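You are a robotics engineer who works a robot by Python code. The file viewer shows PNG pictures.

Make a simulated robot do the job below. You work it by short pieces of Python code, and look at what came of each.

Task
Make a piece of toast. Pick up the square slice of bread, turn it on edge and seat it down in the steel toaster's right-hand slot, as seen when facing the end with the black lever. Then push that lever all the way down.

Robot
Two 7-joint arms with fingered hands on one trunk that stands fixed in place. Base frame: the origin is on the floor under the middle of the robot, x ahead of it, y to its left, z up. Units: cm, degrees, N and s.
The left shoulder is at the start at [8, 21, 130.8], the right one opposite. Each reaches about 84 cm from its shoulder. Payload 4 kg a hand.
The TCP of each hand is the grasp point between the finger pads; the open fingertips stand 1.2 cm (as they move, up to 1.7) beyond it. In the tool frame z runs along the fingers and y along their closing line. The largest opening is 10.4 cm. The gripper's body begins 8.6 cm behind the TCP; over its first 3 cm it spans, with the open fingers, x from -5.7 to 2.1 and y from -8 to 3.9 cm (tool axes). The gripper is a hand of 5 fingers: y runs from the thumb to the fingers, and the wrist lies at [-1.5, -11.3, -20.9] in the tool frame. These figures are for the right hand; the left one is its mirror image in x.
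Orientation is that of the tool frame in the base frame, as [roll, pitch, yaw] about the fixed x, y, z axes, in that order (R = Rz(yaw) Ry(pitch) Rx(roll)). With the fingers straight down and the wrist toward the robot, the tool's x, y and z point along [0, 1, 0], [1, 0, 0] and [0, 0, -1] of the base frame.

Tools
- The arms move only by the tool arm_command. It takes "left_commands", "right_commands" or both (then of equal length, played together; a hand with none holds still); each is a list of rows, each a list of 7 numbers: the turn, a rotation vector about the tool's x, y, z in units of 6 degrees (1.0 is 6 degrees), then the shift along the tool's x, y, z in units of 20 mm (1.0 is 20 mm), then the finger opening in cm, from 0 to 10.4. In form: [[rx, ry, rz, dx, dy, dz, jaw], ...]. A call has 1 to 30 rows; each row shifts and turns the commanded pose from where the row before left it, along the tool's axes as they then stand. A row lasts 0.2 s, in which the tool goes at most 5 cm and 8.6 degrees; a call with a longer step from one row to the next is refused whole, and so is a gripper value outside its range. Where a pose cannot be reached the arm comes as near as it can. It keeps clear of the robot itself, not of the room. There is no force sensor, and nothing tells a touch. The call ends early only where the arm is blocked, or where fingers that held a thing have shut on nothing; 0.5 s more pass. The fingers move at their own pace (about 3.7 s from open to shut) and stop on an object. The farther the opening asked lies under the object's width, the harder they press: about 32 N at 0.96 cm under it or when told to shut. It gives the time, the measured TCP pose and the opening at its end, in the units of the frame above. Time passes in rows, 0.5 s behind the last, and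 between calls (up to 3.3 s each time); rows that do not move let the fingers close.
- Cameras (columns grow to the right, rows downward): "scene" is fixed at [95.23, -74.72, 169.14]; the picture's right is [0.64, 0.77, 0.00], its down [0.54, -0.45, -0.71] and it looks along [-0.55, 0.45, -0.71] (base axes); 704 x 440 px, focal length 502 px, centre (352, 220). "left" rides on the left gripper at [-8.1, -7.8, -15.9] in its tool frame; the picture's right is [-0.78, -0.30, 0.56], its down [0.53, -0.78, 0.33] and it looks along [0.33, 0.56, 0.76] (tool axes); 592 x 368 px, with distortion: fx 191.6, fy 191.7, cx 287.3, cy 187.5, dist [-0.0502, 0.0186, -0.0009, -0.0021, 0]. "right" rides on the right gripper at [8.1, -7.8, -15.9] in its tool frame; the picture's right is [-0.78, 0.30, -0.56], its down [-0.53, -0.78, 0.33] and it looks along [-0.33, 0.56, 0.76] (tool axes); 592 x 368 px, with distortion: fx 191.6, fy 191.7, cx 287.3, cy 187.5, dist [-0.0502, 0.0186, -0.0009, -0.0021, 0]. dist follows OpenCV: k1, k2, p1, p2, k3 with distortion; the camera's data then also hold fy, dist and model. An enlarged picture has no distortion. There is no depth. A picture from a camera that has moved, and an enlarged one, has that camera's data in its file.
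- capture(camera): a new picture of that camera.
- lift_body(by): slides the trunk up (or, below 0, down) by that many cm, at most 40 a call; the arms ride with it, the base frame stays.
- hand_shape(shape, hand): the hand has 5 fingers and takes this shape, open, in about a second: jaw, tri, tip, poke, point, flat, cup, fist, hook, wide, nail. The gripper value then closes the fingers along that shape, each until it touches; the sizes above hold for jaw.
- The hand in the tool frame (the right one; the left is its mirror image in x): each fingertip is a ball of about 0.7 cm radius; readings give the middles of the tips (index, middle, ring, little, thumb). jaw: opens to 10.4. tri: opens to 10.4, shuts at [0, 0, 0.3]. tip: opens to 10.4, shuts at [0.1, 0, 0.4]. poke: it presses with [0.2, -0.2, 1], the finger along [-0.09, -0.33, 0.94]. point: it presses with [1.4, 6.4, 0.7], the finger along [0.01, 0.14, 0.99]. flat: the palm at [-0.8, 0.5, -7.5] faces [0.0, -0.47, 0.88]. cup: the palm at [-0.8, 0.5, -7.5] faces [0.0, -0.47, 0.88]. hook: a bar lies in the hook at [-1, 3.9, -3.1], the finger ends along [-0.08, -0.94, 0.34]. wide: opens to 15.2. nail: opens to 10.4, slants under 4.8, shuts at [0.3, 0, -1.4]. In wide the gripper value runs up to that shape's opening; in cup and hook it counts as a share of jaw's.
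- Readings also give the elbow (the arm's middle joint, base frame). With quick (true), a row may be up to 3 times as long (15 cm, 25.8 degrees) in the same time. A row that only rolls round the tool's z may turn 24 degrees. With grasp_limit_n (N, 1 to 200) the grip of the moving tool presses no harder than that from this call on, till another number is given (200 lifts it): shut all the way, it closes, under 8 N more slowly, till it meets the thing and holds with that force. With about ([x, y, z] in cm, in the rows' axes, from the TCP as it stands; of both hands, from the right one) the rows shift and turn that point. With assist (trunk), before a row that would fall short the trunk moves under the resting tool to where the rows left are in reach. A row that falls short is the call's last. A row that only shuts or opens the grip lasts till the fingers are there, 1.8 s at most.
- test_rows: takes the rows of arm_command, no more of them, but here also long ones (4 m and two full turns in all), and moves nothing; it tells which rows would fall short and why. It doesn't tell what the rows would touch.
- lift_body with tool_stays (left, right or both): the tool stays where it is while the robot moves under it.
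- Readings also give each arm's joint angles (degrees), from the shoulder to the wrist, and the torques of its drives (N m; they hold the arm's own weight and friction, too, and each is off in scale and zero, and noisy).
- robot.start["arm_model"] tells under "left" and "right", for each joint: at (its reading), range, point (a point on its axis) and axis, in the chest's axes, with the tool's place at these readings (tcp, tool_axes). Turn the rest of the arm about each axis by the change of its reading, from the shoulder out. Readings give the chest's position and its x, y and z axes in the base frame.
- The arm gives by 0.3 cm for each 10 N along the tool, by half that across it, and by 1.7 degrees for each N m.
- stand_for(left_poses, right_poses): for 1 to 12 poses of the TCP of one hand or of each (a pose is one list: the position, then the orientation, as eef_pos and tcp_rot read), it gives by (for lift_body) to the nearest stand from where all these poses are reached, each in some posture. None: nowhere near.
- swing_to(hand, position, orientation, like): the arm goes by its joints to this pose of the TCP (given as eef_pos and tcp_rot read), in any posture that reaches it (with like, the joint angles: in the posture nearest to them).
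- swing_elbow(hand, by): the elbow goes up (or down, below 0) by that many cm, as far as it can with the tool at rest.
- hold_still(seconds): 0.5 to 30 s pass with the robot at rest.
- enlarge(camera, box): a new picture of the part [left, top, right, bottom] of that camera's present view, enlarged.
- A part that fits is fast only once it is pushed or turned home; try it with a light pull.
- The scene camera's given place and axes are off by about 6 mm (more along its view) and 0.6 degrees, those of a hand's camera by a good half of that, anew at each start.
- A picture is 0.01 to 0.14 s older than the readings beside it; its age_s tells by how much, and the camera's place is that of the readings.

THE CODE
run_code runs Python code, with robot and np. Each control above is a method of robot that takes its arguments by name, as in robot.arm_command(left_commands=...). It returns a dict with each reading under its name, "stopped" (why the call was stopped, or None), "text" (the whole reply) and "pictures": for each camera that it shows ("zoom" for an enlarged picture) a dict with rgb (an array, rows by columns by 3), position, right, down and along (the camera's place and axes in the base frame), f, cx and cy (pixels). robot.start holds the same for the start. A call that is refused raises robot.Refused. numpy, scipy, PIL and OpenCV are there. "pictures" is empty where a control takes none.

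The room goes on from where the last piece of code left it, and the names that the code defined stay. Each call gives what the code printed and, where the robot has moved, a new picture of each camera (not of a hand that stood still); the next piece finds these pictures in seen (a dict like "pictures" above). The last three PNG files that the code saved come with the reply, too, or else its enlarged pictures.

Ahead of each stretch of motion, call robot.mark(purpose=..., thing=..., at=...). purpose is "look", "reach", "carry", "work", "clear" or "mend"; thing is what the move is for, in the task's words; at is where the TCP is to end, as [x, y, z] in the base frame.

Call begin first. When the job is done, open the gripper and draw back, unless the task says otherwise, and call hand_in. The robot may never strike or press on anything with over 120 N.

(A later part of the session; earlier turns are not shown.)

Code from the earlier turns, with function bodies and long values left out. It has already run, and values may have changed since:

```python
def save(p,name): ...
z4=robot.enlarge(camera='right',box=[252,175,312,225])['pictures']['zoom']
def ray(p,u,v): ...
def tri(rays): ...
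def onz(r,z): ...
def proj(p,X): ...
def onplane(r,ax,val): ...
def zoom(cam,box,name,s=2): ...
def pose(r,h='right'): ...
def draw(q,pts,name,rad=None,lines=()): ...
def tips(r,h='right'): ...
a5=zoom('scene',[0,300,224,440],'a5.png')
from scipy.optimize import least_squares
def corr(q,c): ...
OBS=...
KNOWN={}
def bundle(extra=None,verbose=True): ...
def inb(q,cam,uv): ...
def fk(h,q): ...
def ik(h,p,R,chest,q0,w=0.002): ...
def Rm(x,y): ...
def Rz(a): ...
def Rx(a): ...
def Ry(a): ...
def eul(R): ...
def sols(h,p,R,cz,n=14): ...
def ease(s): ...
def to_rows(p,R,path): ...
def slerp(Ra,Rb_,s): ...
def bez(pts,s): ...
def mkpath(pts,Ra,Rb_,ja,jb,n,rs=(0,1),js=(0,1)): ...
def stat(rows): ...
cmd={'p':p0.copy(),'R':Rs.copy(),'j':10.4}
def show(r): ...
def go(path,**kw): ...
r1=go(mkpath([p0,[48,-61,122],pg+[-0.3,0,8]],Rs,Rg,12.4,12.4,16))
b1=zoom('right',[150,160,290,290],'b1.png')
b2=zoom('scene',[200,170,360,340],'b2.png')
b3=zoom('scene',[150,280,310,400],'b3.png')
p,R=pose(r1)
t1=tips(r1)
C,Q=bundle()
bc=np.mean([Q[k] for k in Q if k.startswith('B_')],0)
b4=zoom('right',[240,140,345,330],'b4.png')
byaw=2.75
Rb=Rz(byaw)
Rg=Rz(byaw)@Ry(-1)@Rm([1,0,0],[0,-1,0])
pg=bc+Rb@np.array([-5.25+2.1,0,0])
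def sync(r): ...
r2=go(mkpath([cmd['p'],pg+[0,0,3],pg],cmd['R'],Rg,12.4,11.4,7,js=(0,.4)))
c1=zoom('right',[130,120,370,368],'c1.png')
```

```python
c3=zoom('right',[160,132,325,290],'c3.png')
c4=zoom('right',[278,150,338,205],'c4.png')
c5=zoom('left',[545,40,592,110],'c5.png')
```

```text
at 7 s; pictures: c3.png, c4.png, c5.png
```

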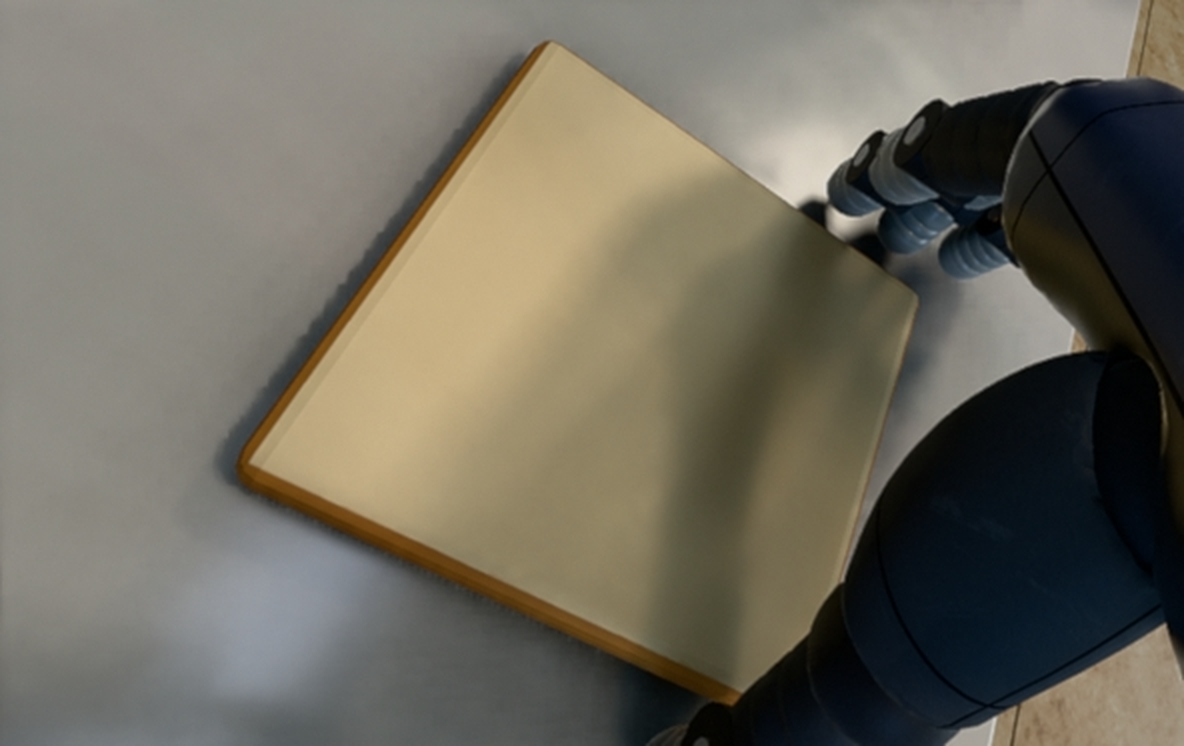

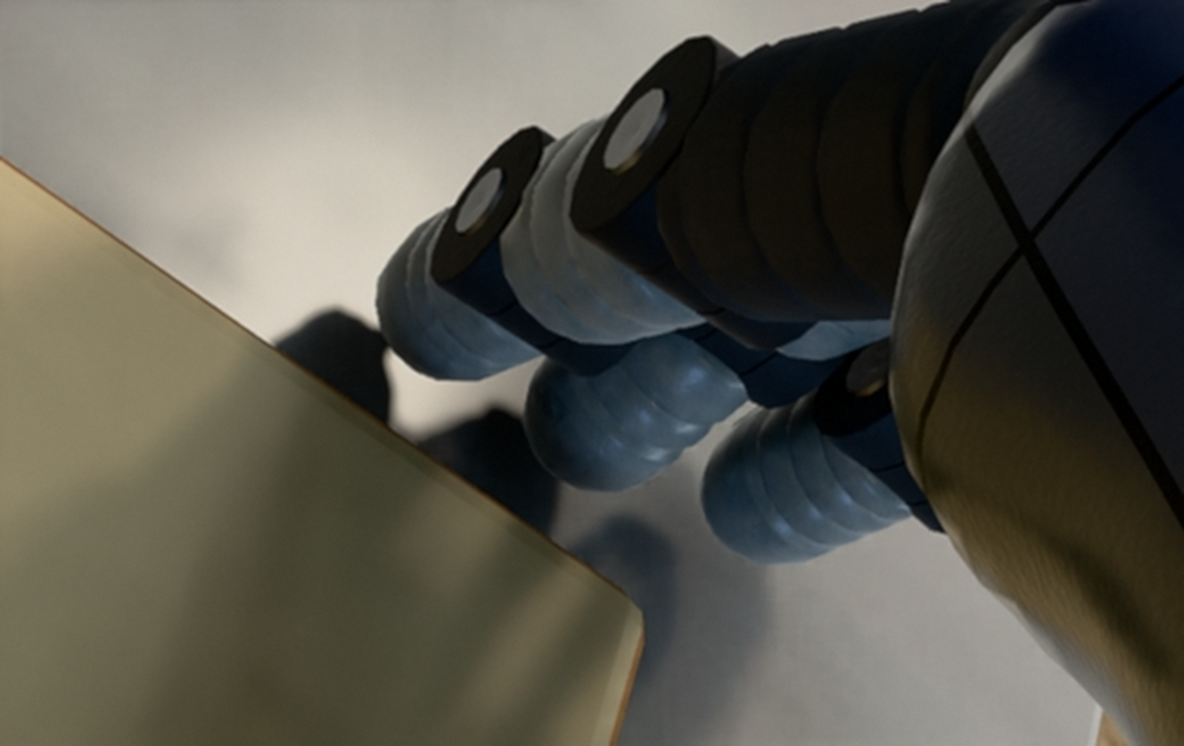

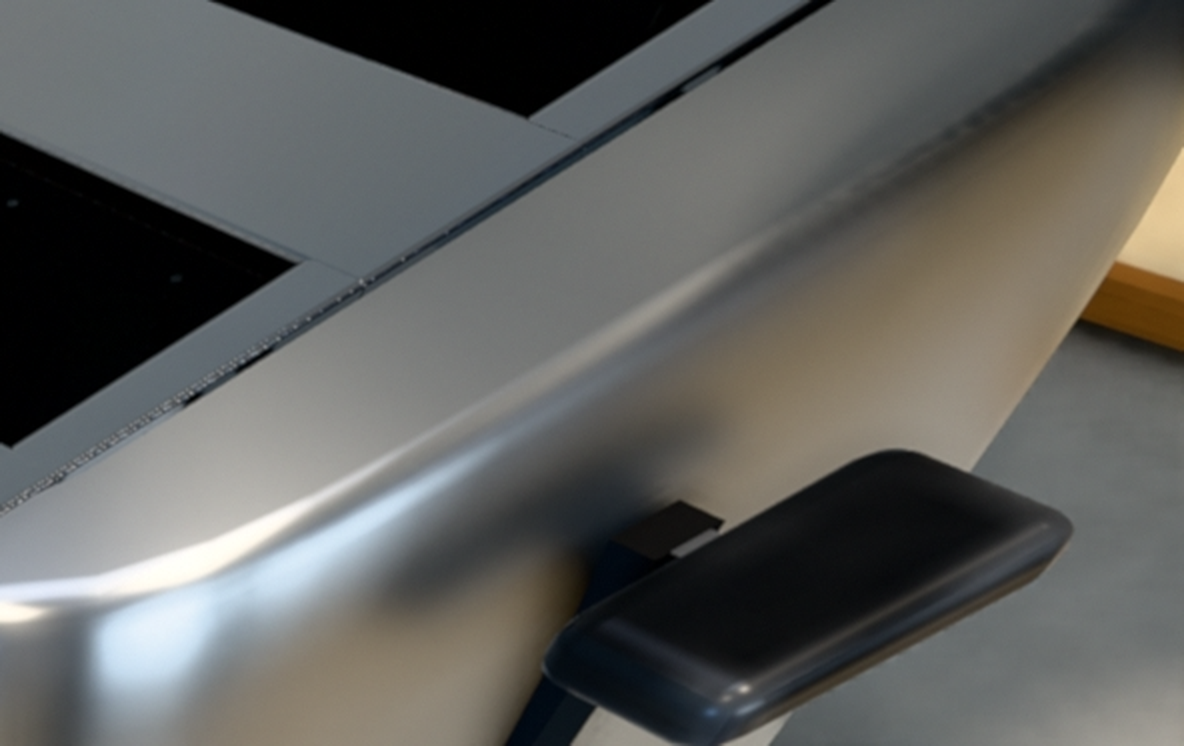

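```python
t2=tips(r2); q4=corr(c4,C['right'])
for i,(a,b) in enumerate([((455,303),(328,378)),((600,415),(490,475)),((778,487),(622,578))]):
    hs=np.arange(0.5,2.5,0.02)
    e=[np.linalg.norm((proj(q4,t2[i]-[0,0,2*h])[0]-proj(q4,t2[i])[0])-(np.array(b)-a)) for h in hs]
    print(i,hs[np.argmin(e)],min(e),'counter',t2[i][2]-hs[np.argmin(e)],proj(q4,t2[i])[0])
q3=corr(c3,C['right'])
obs=[('B_br',(551,40)),('B_fr',(919,296)),('B_bl',(246,463))]
s=least_squares(lambda d:np.concatenate([proj(q3,Q[k]+d)[0]-uv for k,uv in obs]),np.zeros(3)); print(s.x,s.fun)
```

```text
0 0.9200000000000004 12.631968726579956 counter 91.55446095443635 [442.01 289.22]
1 0.7800000000000002 5.539073838408063 counter 91.68405561999117 [590.62 411.86]
2 1.1000000000000005 8.197320027436323 counter 91.7167493128825 [754.42 492.42]
[-0.2   0.06  0.14] [-1.1  -0.24  0.25 -0.64  0.63  0.55]
at 7 s; pictures: none, as the robot has not moved
```

```python
p=cmd['p']+np.array([0,0.15,0])
r3=go([(p,Rg,10.4),(p,Rg,9.0),(p,Rg,9.0)],grasp_limit_n=12)
print(tips(r3))
d1=zoom('right',[160,132,345,320],'d1.png'); d2=zoom('scene',[170,320,330,440],'d2.png');d3=zoom('right',[278,150,338,205],'d3.png')
```

```text
(3, np.float64(0.0), np.float64(0.14999295583459912))
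None t 8.9 [53.98, -63.15, 92.69] [179.8, -0.9, 2.8] w 8.64
 q [53.4, 64.0, -67.4, 37.2, 20.6, -69.4, 77.8] tq [1.37, 17.48, 1.05, 3.26, -0.9, 0.16, -0.09] elbow [22.16, -43.53, 116.97] chest [0.28, -0.1, 130.75]
 tips [[0.59, 4.62, 0.47], [-1.15, 4.89, 0.39], [-2.68, 4.66, 0.0], [-4.21, 4.43, -1.26], [-0.03, -4.21, 0.56]]
 cmd [ 53.94 -63.02  92.55] [180.    -1.     2.75]
[[ 54.8  -67.74  92.25]
 [ 53.08 -68.09  92.3 ]
 [ 51.53 -67.94  92.66]
 [ 49.97 -67.78  93.9 ]
 [ 53.75 -58.95  92.11]]
at 9 s; pictures: scene, right, d1.png, d2.png, d3.png
```

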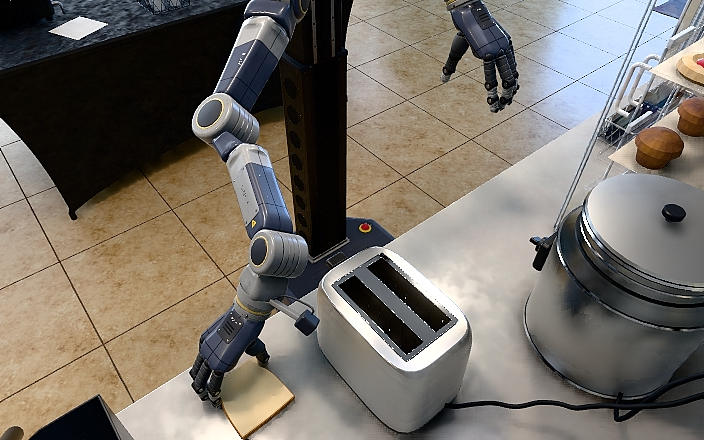

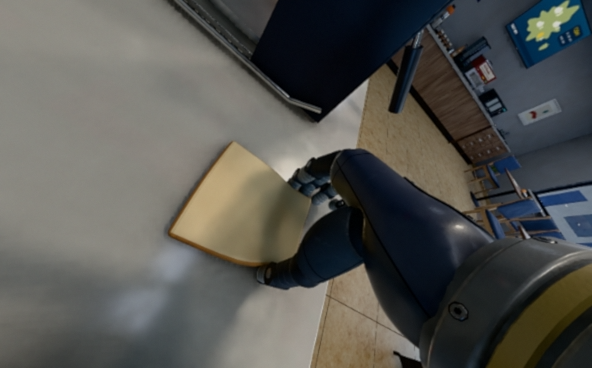

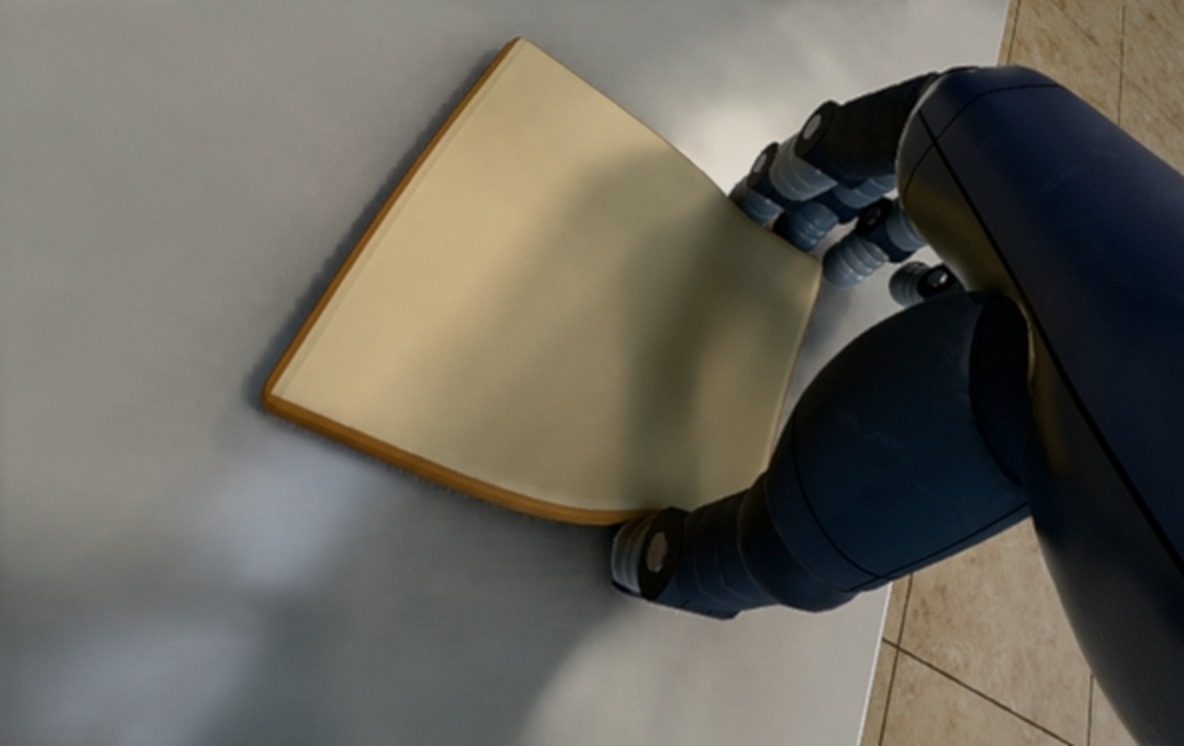

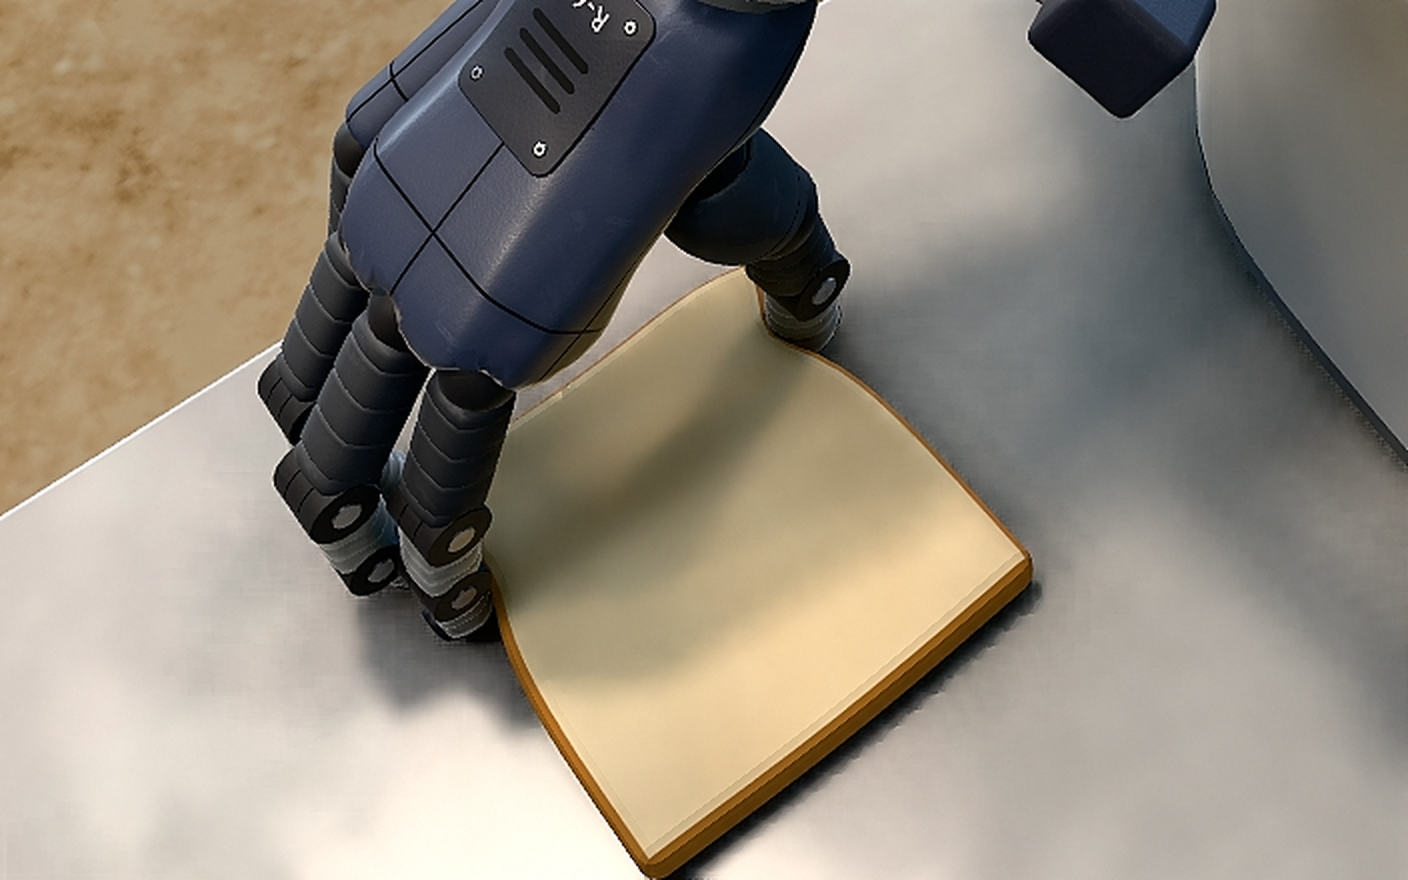

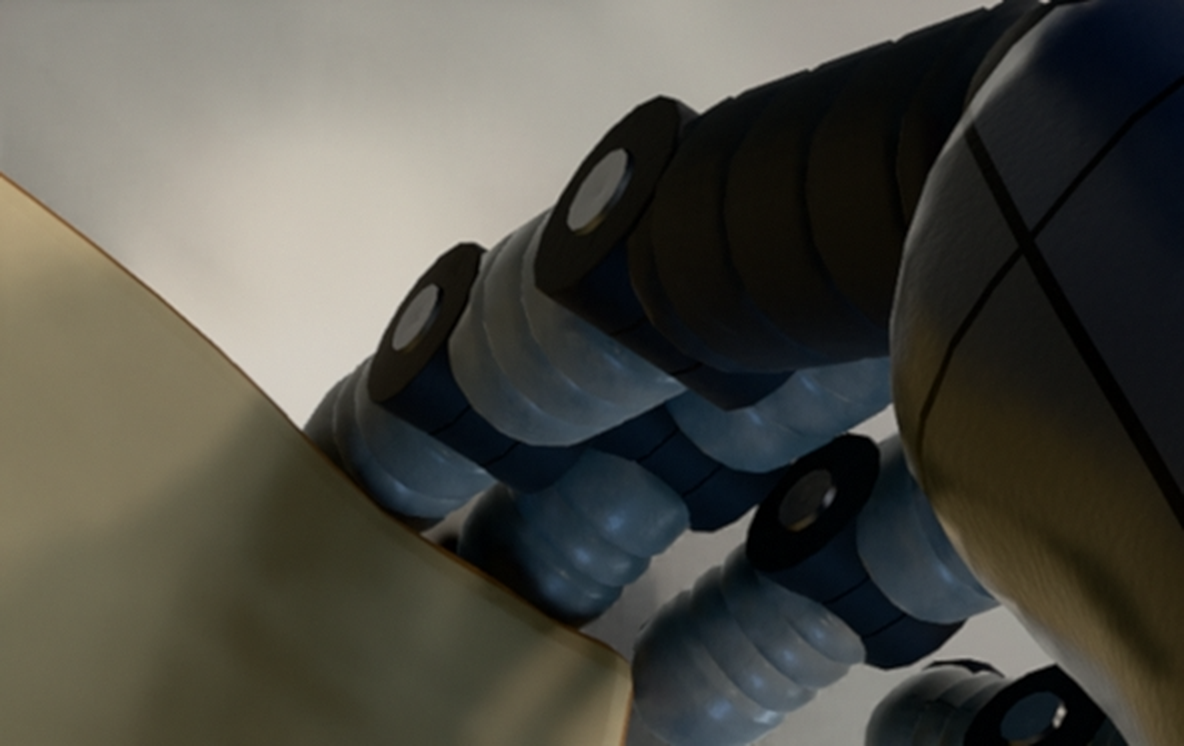

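```python
robot.mark(purpose='carry',thing='square slice of bread',at=[66.0,-44.9,111.6])
p=cmd['p']
r4=go([(p+[0,0,0.15],Rg,9.0),(p+[0,0,0.6],Rg,9.0),(p+[0,0,1.4],Rg,9.0),(p+[0,0,2.4],Rg,9.0),(p+[0,0,3.4],Rg,9.0)],grasp_limit_n=6)
print(tips(r4))
d1=zoom('right',[150,125,345,320],'d1.png'); d2=zoom('scene',[170,310,330,440],'d2.png');d3=zoom('right',[278,150,338,205],'d3.png')
```

```text
(5, np.float64(0.0), np.float64(0.9999924385714124))
None t 10.6 [53.87, -63.06, 95.97] [179.7, -0.9, 2.8] w 8.74
 q [55.3, 66.2, -67.8, 41.9, 22.1, -74.0, 77.1] tq [1.1, 18.79, 1.96, 3.55, -1.06, 0.22, -0.15] elbow [21.78, -44.3, 118.25] chest [0.44, -0.29, 130.85]
 tips [[0.63, 5.14, 0.42], [-1.11, 5.19, 0.37], [-2.65, 5.16, -0.01], [-4.26, 5.23, -1.57], [-0.05, -5.17, 0.31]]
 cmd [ 53.94 -63.02  95.95] [180.    -1.     2.75]
[[ 54.76 -68.16  95.59]
 [ 53.02 -68.3   95.61]
 [ 51.47 -68.34  95.97]
 [ 49.85 -68.48  97.5 ]
 [ 53.57 -57.9   95.63]]
at 11 s; pictures: scene, right, d1.png, d2.png, d3.png
```

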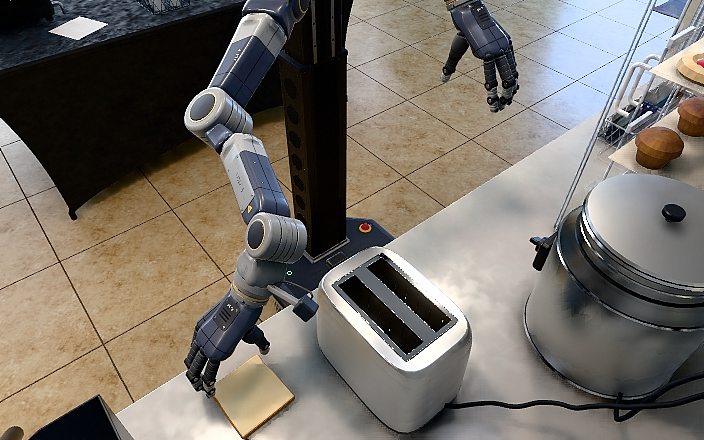

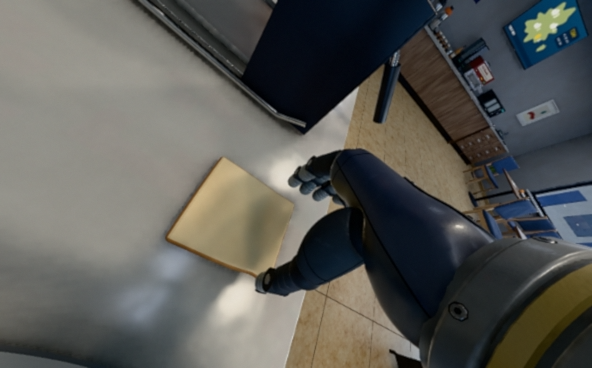

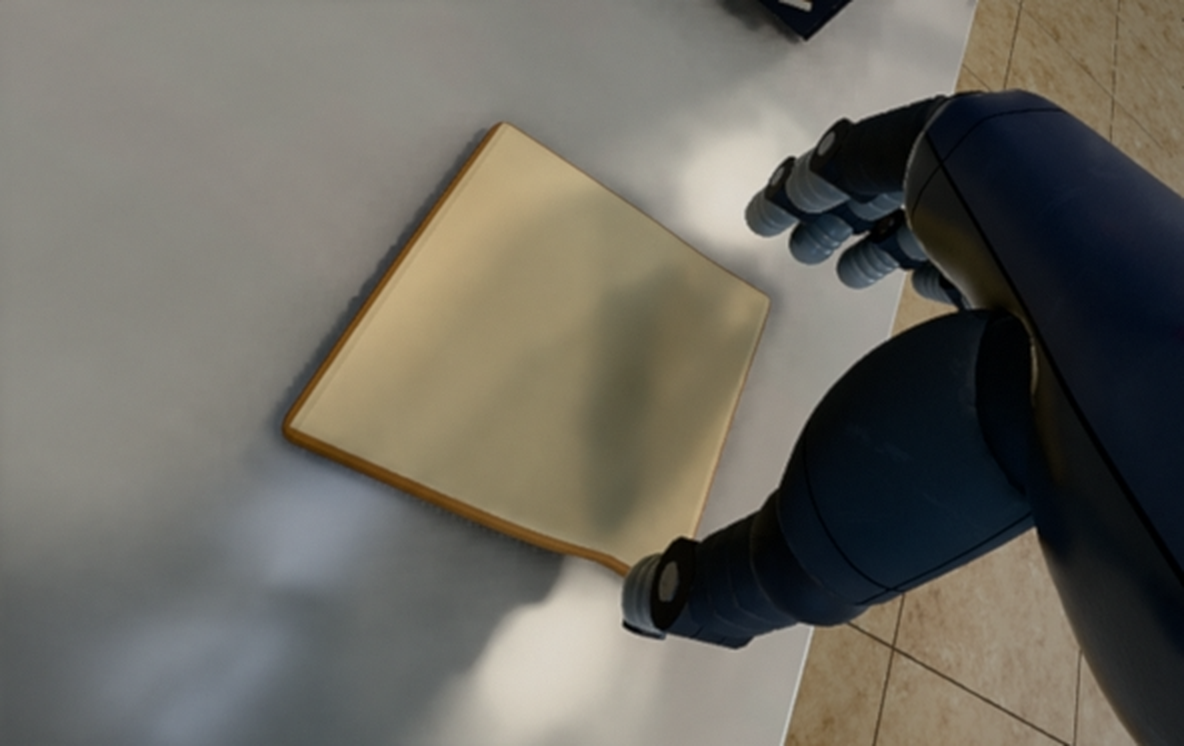

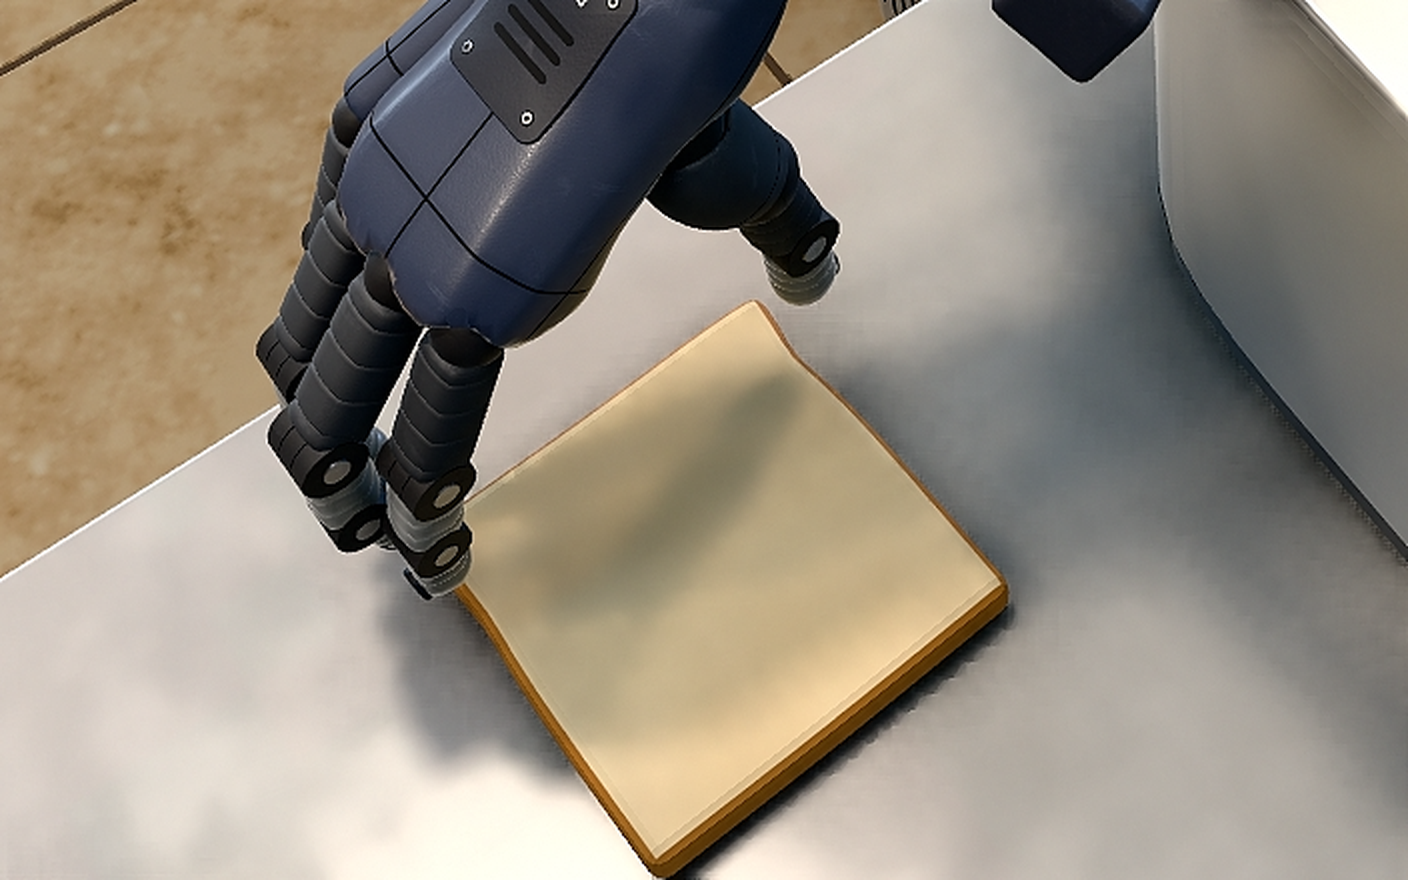

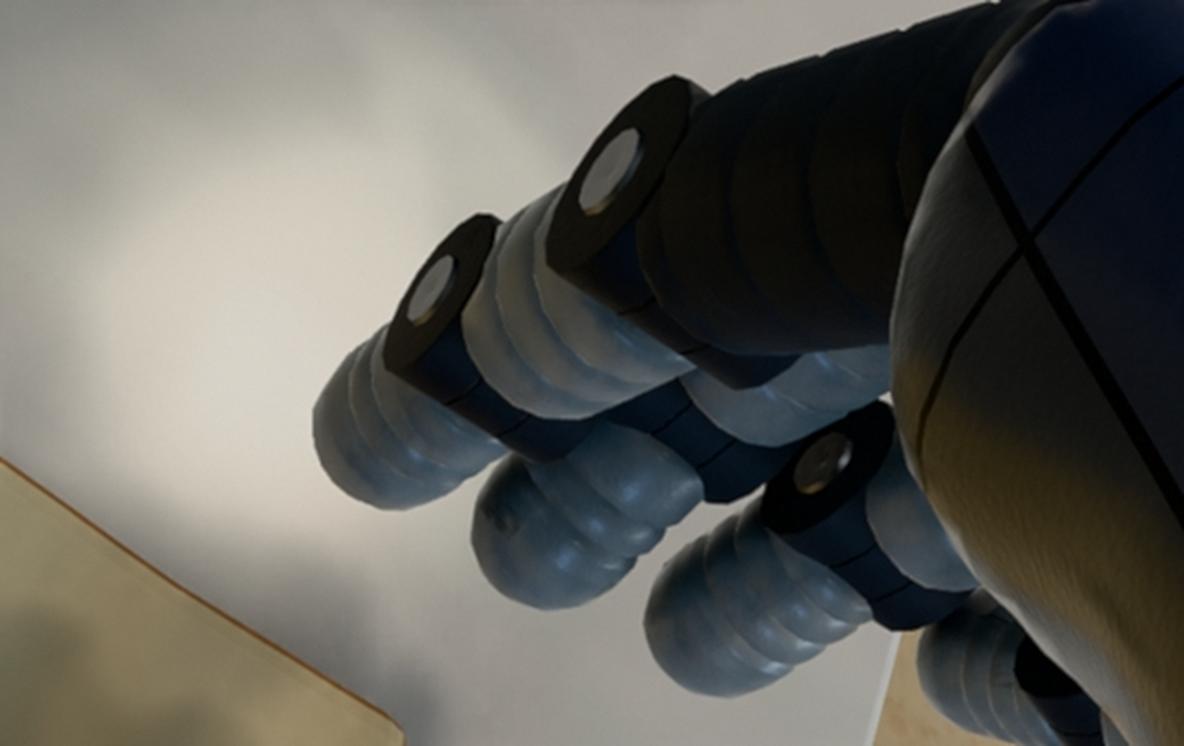

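```python
q=corr(d1,C['right'])
obs=[('B_br',(503,122)),('B_fr',(771,297)),('B_bl',(289,426))]
s=least_squares(lambda d:np.concatenate([proj(q,Rz(d[3])@(Q[k]-bc)+bc+d[:3])[0]-uv for k,uv in obs]),np.zeros(4)); print(s.x,s.fun)
q=corr(d2,C['scene'])
for k,uv in [('B_fl',(756,300)),('B_bl',(1001,583)),('B_br',(657,861))]: print(k,onz(ray(q,*uv),92.6)-Q[k])
print(r3['text'][-700:]); print(r4['text'][-700:])
```

```text
[-0.16 -0.01  0.09 -0.03] [-0.31  0.66  0.56 -0.28 -0.13 -0.31]
B_fl [-0.02 -0.02  0.  ]
B_bl [-0.11  0.07 -0.  ]
B_br [-0.06  0.04  0.  ]
 4.47, -2.35, -0.76, -0.22, -0.06]
left_elbow: [36.38, 22.45, 140.45]
right_eef_pos: [53.98, -63.15, 92.69]
right_tcp_rot: [179.8, -0.9, 2.8]
right_gripper_width: 8.64
right_shape: wide
right_fingertips: [[0.59, 4.62, 0.47], [-1.15, 4.89, 0.39], [-2.68, 4.66, 0.0], [-4.21, 4.43, -1.26], [-0.03, -4.21, 0.56]]
right_joint angles: [53.4, 64.0, -67.4, 37.2, 20.6, -69.4, 77.8]
right_joint torques: [1.37, 17.48, 1.05, 3.26, -0.9, 0.16, -0.09]
right_elbow: [22.16, -43.53, 116.97]
right joints allow a turn about the tool's z of: [20.0, -100.0]
trunk travel left (down, up): [-68.3, 15.7]
chest position: [0.28, -0.1, 130.75]
chest axes: [[1.0, 0.0, -0.0027], [0.0, 1.0, 0.0015], [0.0027, -0.0015, 1.0]]
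 4.55, -2.35, -0.76, -0.22, -0.09]
left_elbow: [36.7, 22.3, 140.46]
right_eef_pos: [53.87, -63.06, 95.97]
right_tcp_rot: [179.7, -0.9, 2.8]
right_gripper_width: 8.74
right_shape: wide
right_fingertips: [[0.63, 5.14, 0.42], [-1.11, 5.19, 0.37], [-2.65, 5.16, -0.01], [-4.26, 5.23, -1.57], [-0.05, -5.17, 0.31]]
right_joint angles: [55.3, 66.2, -67.8, 41.9, 22.1, -74.0, 77.1]
right_joint torques: [1.1, 18.79, 1.96, 3.55, -1.06, 0.22, -0.15]
right_elbow: [21.78, -44.3, 118.25]
right joints allow a turn about the tool's z of: [30.0, -100.0]
trunk travel left (down, up): [-68.3, 15.7]
chest position: [0.44, -0.29, 130.85]
chest axes: [[1.0, 0.0, -0.0028], [0.0, 1.0, 0.0016], [0.0028, -0.0016, 1.0]]
at 11 s; pictures: none, as the robot has not moved
```

```python
pg=np.array([54.0,-63.08,92.55])
robot.mark(purpose='mend',thing='square slice of bread',at=[float(x) for x in pg])
path=[(pg+[0,0,h],Rg,j) for h,j in [(3.15,11.2),(2.8,11.2),(2.3,11.2),(1.6,11.2),(0.8,11.2),(0.2,11.2),(0,11.2),(0,6.0),(0,6.0)]]
r5=go(path,grasp_limit_n=6)
print(tips(r5))
d1=zoom('right',[150,125,345,320],'d1.png'); d2=zoom('scene',[170,310,330,440],'d2.png');d3=zoom('right',[278,150,338,205],'d3.png')
```

```text
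(9, np.float64(0.0), np.float64(0.8000018099979525))
None t 14.0 [54.03, -63.26, 92.71] [179.7, -0.9, 2.8] w 5.34
 q [53.1, 64.1, -67.7, 36.5, 20.7, -69.0, 78.0] tq [1.4, 18.61, 1.37, 3.29, -0.85, 0.15, -0.18] elbow [22.61, -43.4, 116.82] chest [0.44, -0.29, 130.85]
 tips [[0.67, 3.35, 0.41], [-1.09, 3.45, 0.38], [-2.77, 3.02, 0.05], [-4.2, 3.12, -1.16], [0.03, -3.37, 0.33]]
 cmd [ 54.   -63.08  92.55] [180.    -1.     2.75]
[[ 54.87 -66.58  92.33]
 [ 53.12 -66.76  92.33]
 [ 51.41 -66.41  92.63]
 [ 49.97 -66.58  93.82]
 [ 53.9  -59.89  92.36]]
at 14 s; pictures: scene, right, d1.png, d2.png, d3.png
```

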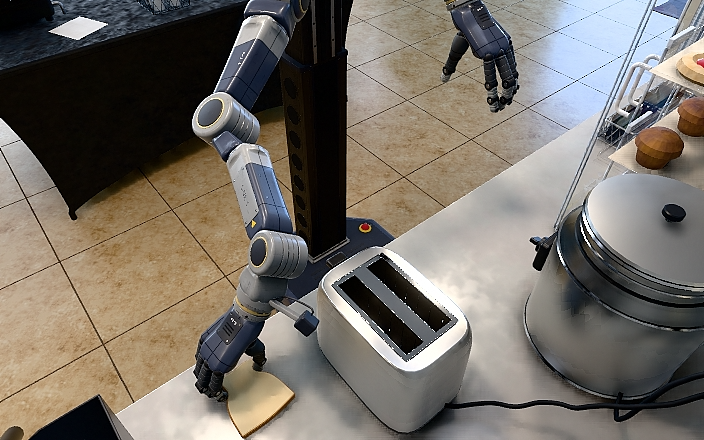

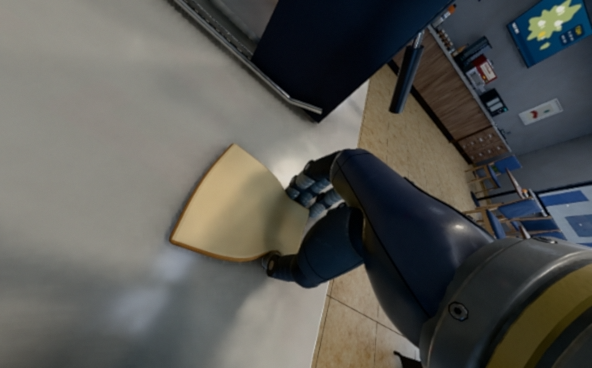

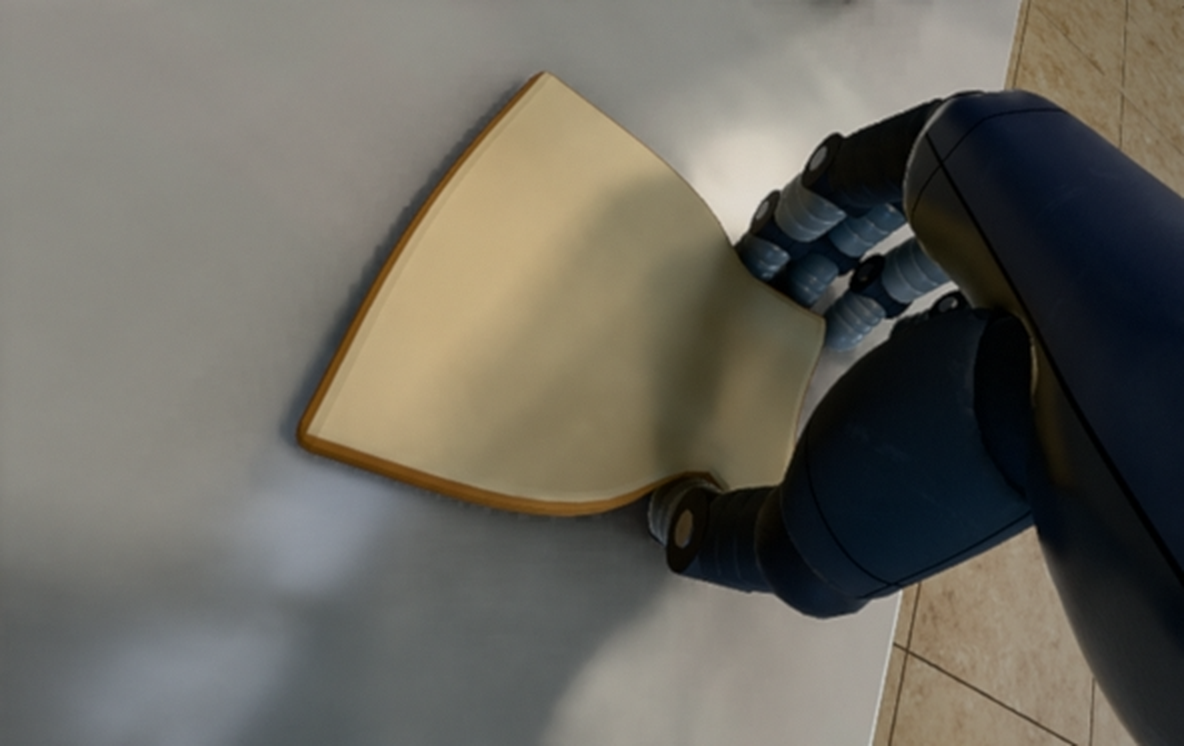

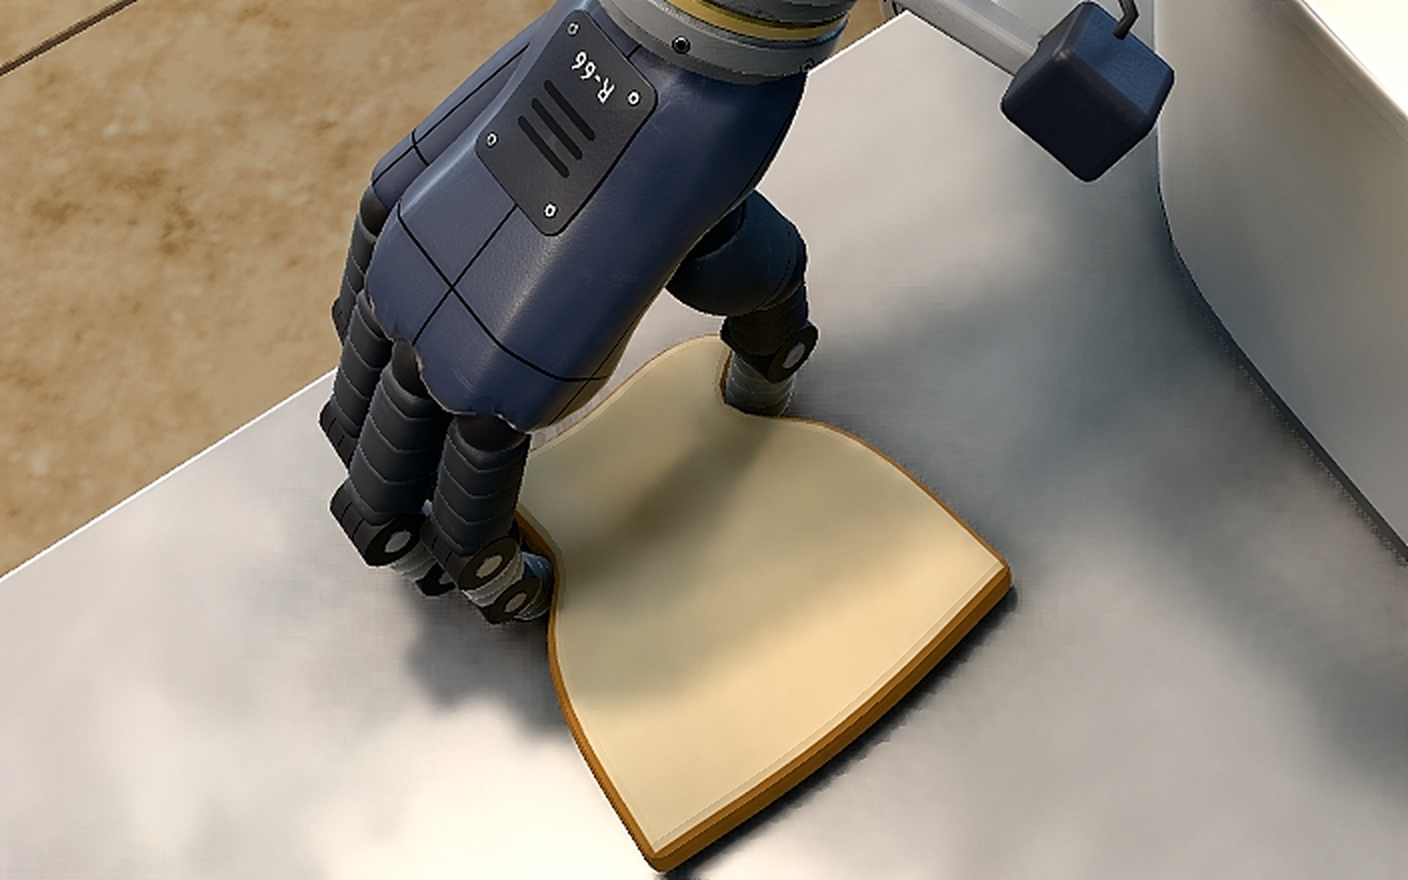

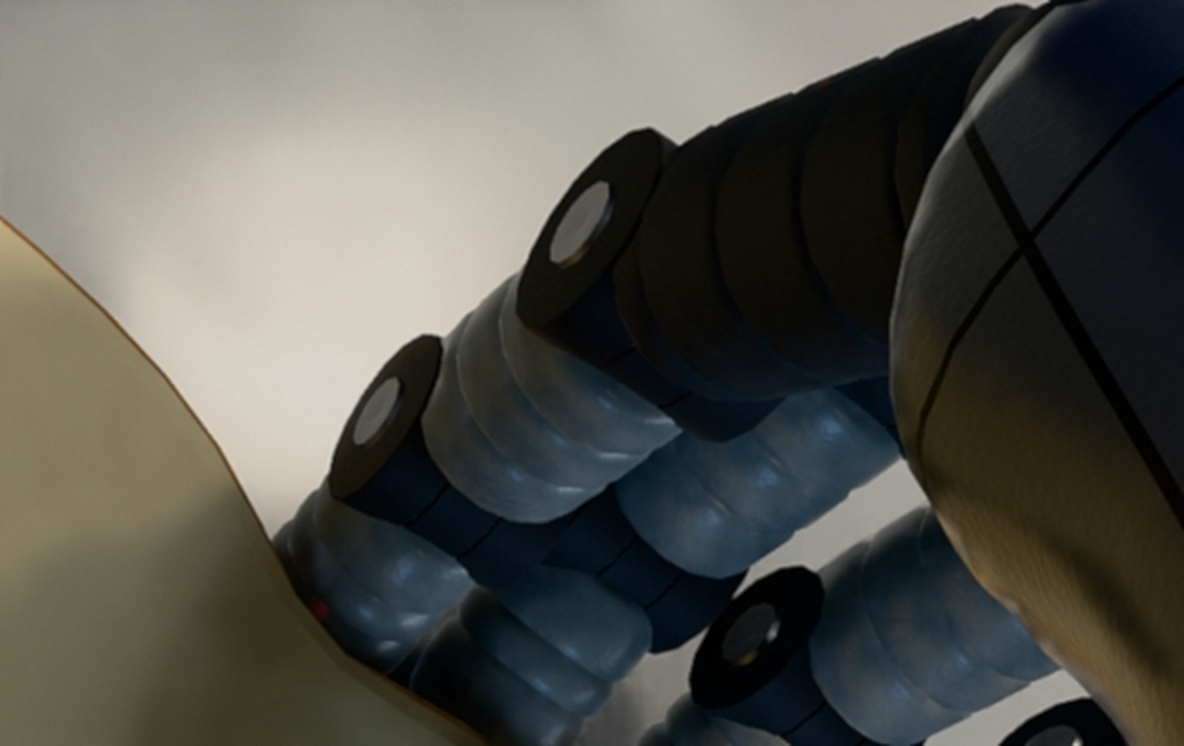

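```python
r6=go([(pg+[0,0,0.1],Rg,7.0),(pg+[0,0,0.2],Rg,7.0)])
print(tips(r6))
d1=zoom('right',[150,125,345,320],'d1.png'); d2=zoom('scene',[170,310,330,440],'d2.png')
```

```text
(2, np.float64(0.0), np.float64(0.09999513988189626))
None t 14.9 [54.1, -63.21, 92.68] [179.7, -1.0, 2.9] w 7.28
 q [53.3, 64.1, -67.7, 37.1, 20.7, -69.3, 78.0] tq [1.67, 18.58, 1.4, 3.86, -1.17, 0.11, -0.08] elbow [22.6, -43.79, 117.02] chest [0.46, -0.3, 130.85]
 tips [[0.67, 4.33, 0.34], [-1.05, 4.32, 0.37], [-2.69, 4.22, 0.11], [-4.26, 4.36, -1.32], [0.02, -4.6, 0.34]]
 cmd [ 54.   -63.08  92.75] [180.    -1.     2.75]
[[ 54.99 -67.5   92.37]
 [ 53.28 -67.58  92.31]
 [ 51.63 -67.56  92.55]
 [ 50.04 -67.77  93.95]
 [ 53.89 -58.62  92.32]]
at 15 s; pictures: scene, right, d1.png, d2.png
```

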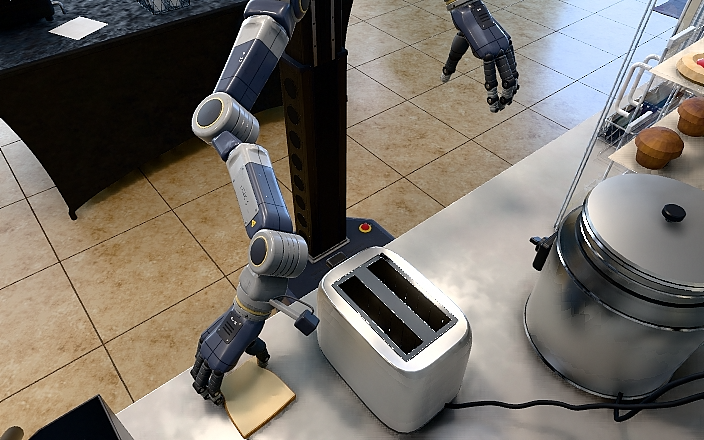

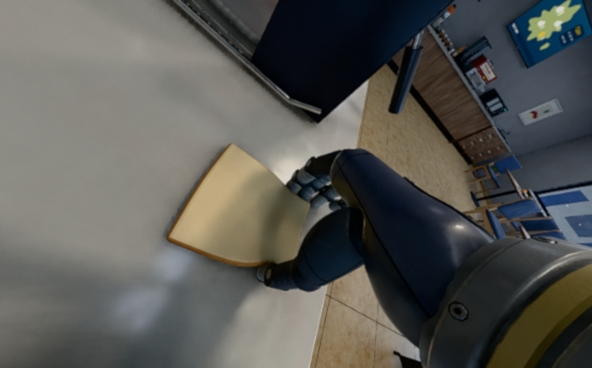

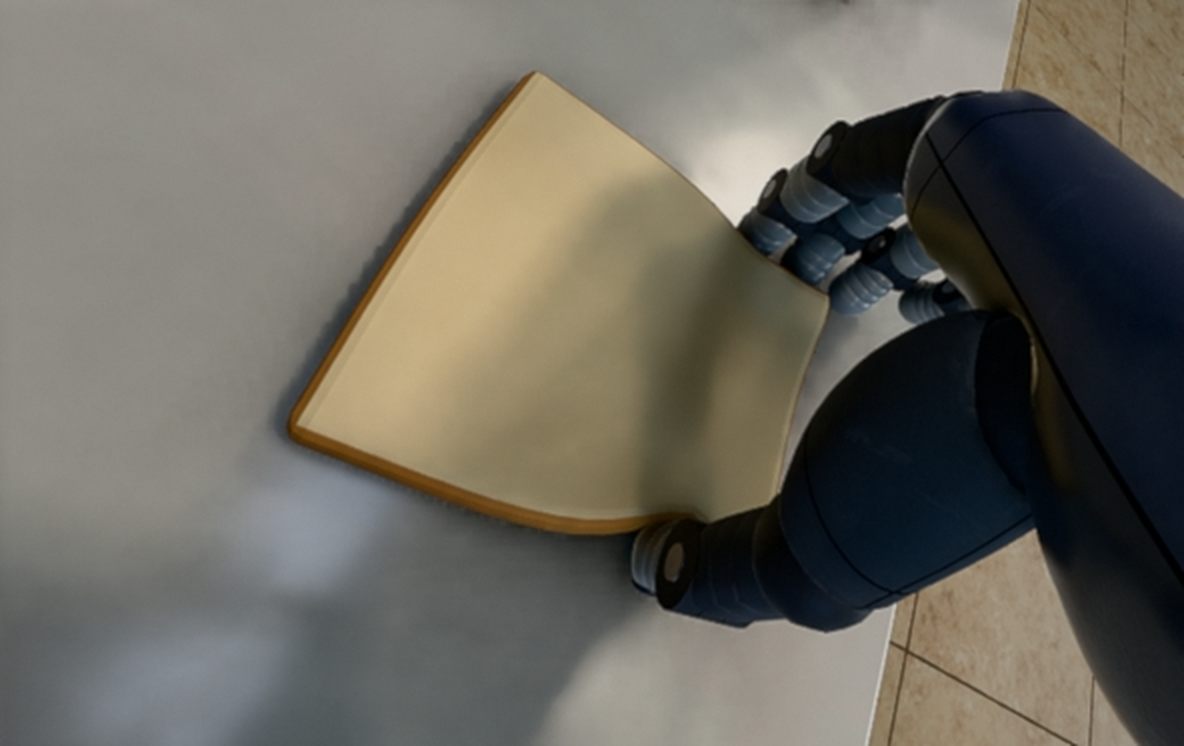

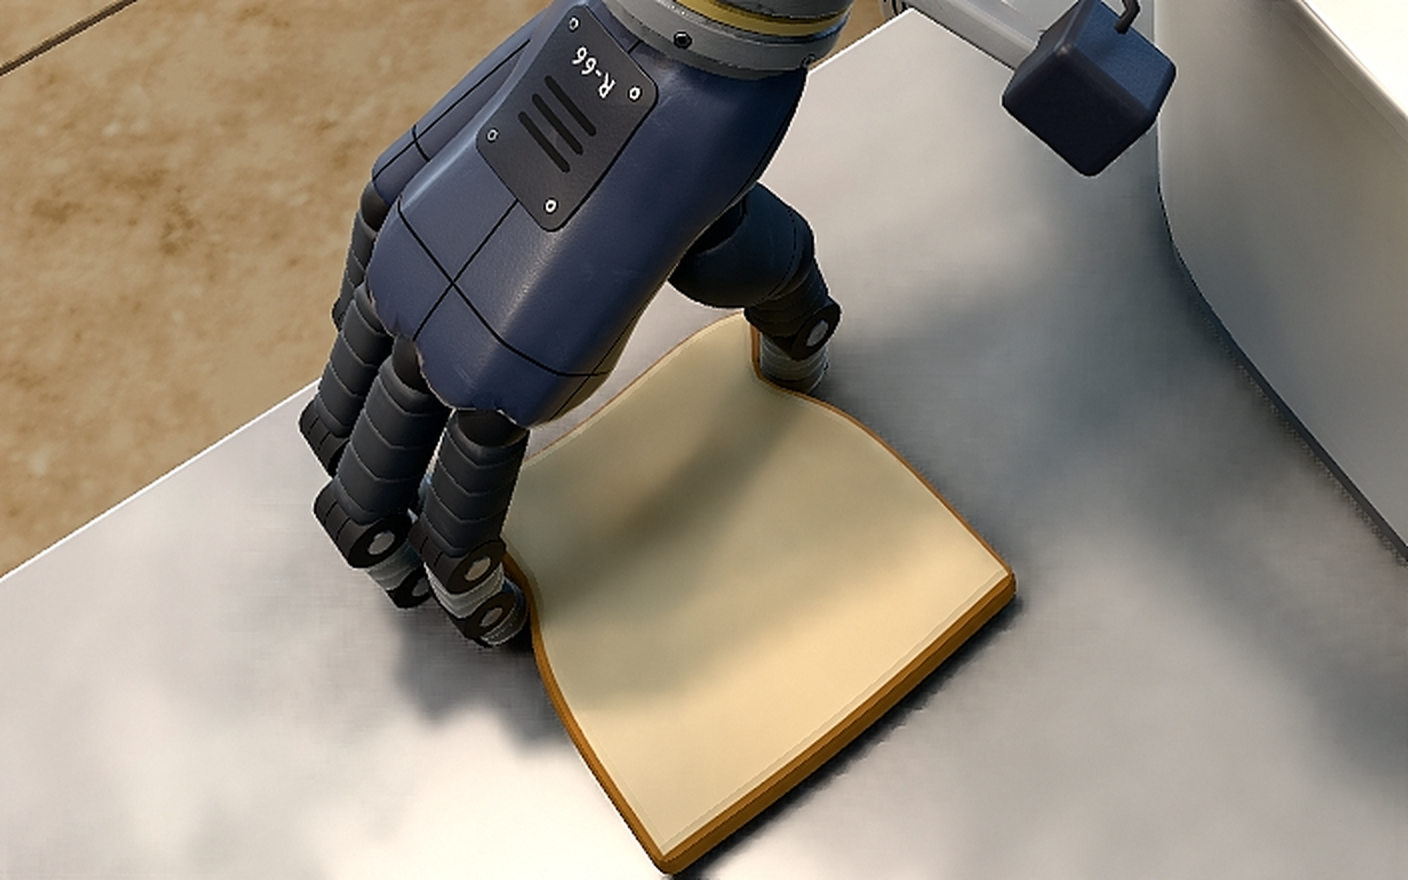

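```python
robot.mark(purpose='carry',thing='square slice of bread',at=[66.0,-44.9,111.6])
r7=go([(pg+[0,0,h],Rg,7.0) for h in [0.6,1.2,2.0,2.8,3.2]])
print(tips(r7))
d1=zoom('right',[150,125,345,320],'d1.png'); d2=zoom('scene',[170,310,330,440],'d2.png')
```

```text
(5, np.float64(0.0), np.float64(0.8000018099979525))
None t 16.4 [54.01, -63.26, 95.63] [179.7, -1.0, 2.8] w 6.86
 q [54.7, 65.9, -66.5, 40.9, 21.1, -73.5, 76.5] tq [1.35, 18.99, 1.83, 3.3, -1.12, 0.19, -0.11] elbow [22.15, -44.26, 118.08] chest [0.46, -0.3, 130.85]
 tips [[0.64, 4.19, 0.33], [-1.08, 4.19, 0.38], [-2.69, 4.22, 0.11], [-4.23, 4.24, -1.19], [0.06, -4.31, 0.27]]
 cmd [ 54.   -63.08  95.75] [180.    -1.     2.75]
[[ 54.86 -67.42  95.33]
 [ 53.14 -67.5   95.25]
 [ 51.53 -67.61  95.5 ]
 [ 49.97 -67.7   96.77]
 [ 53.86 -58.95  95.34]]
at 16 s; pictures: scene, right, d1.png, d2.png
```

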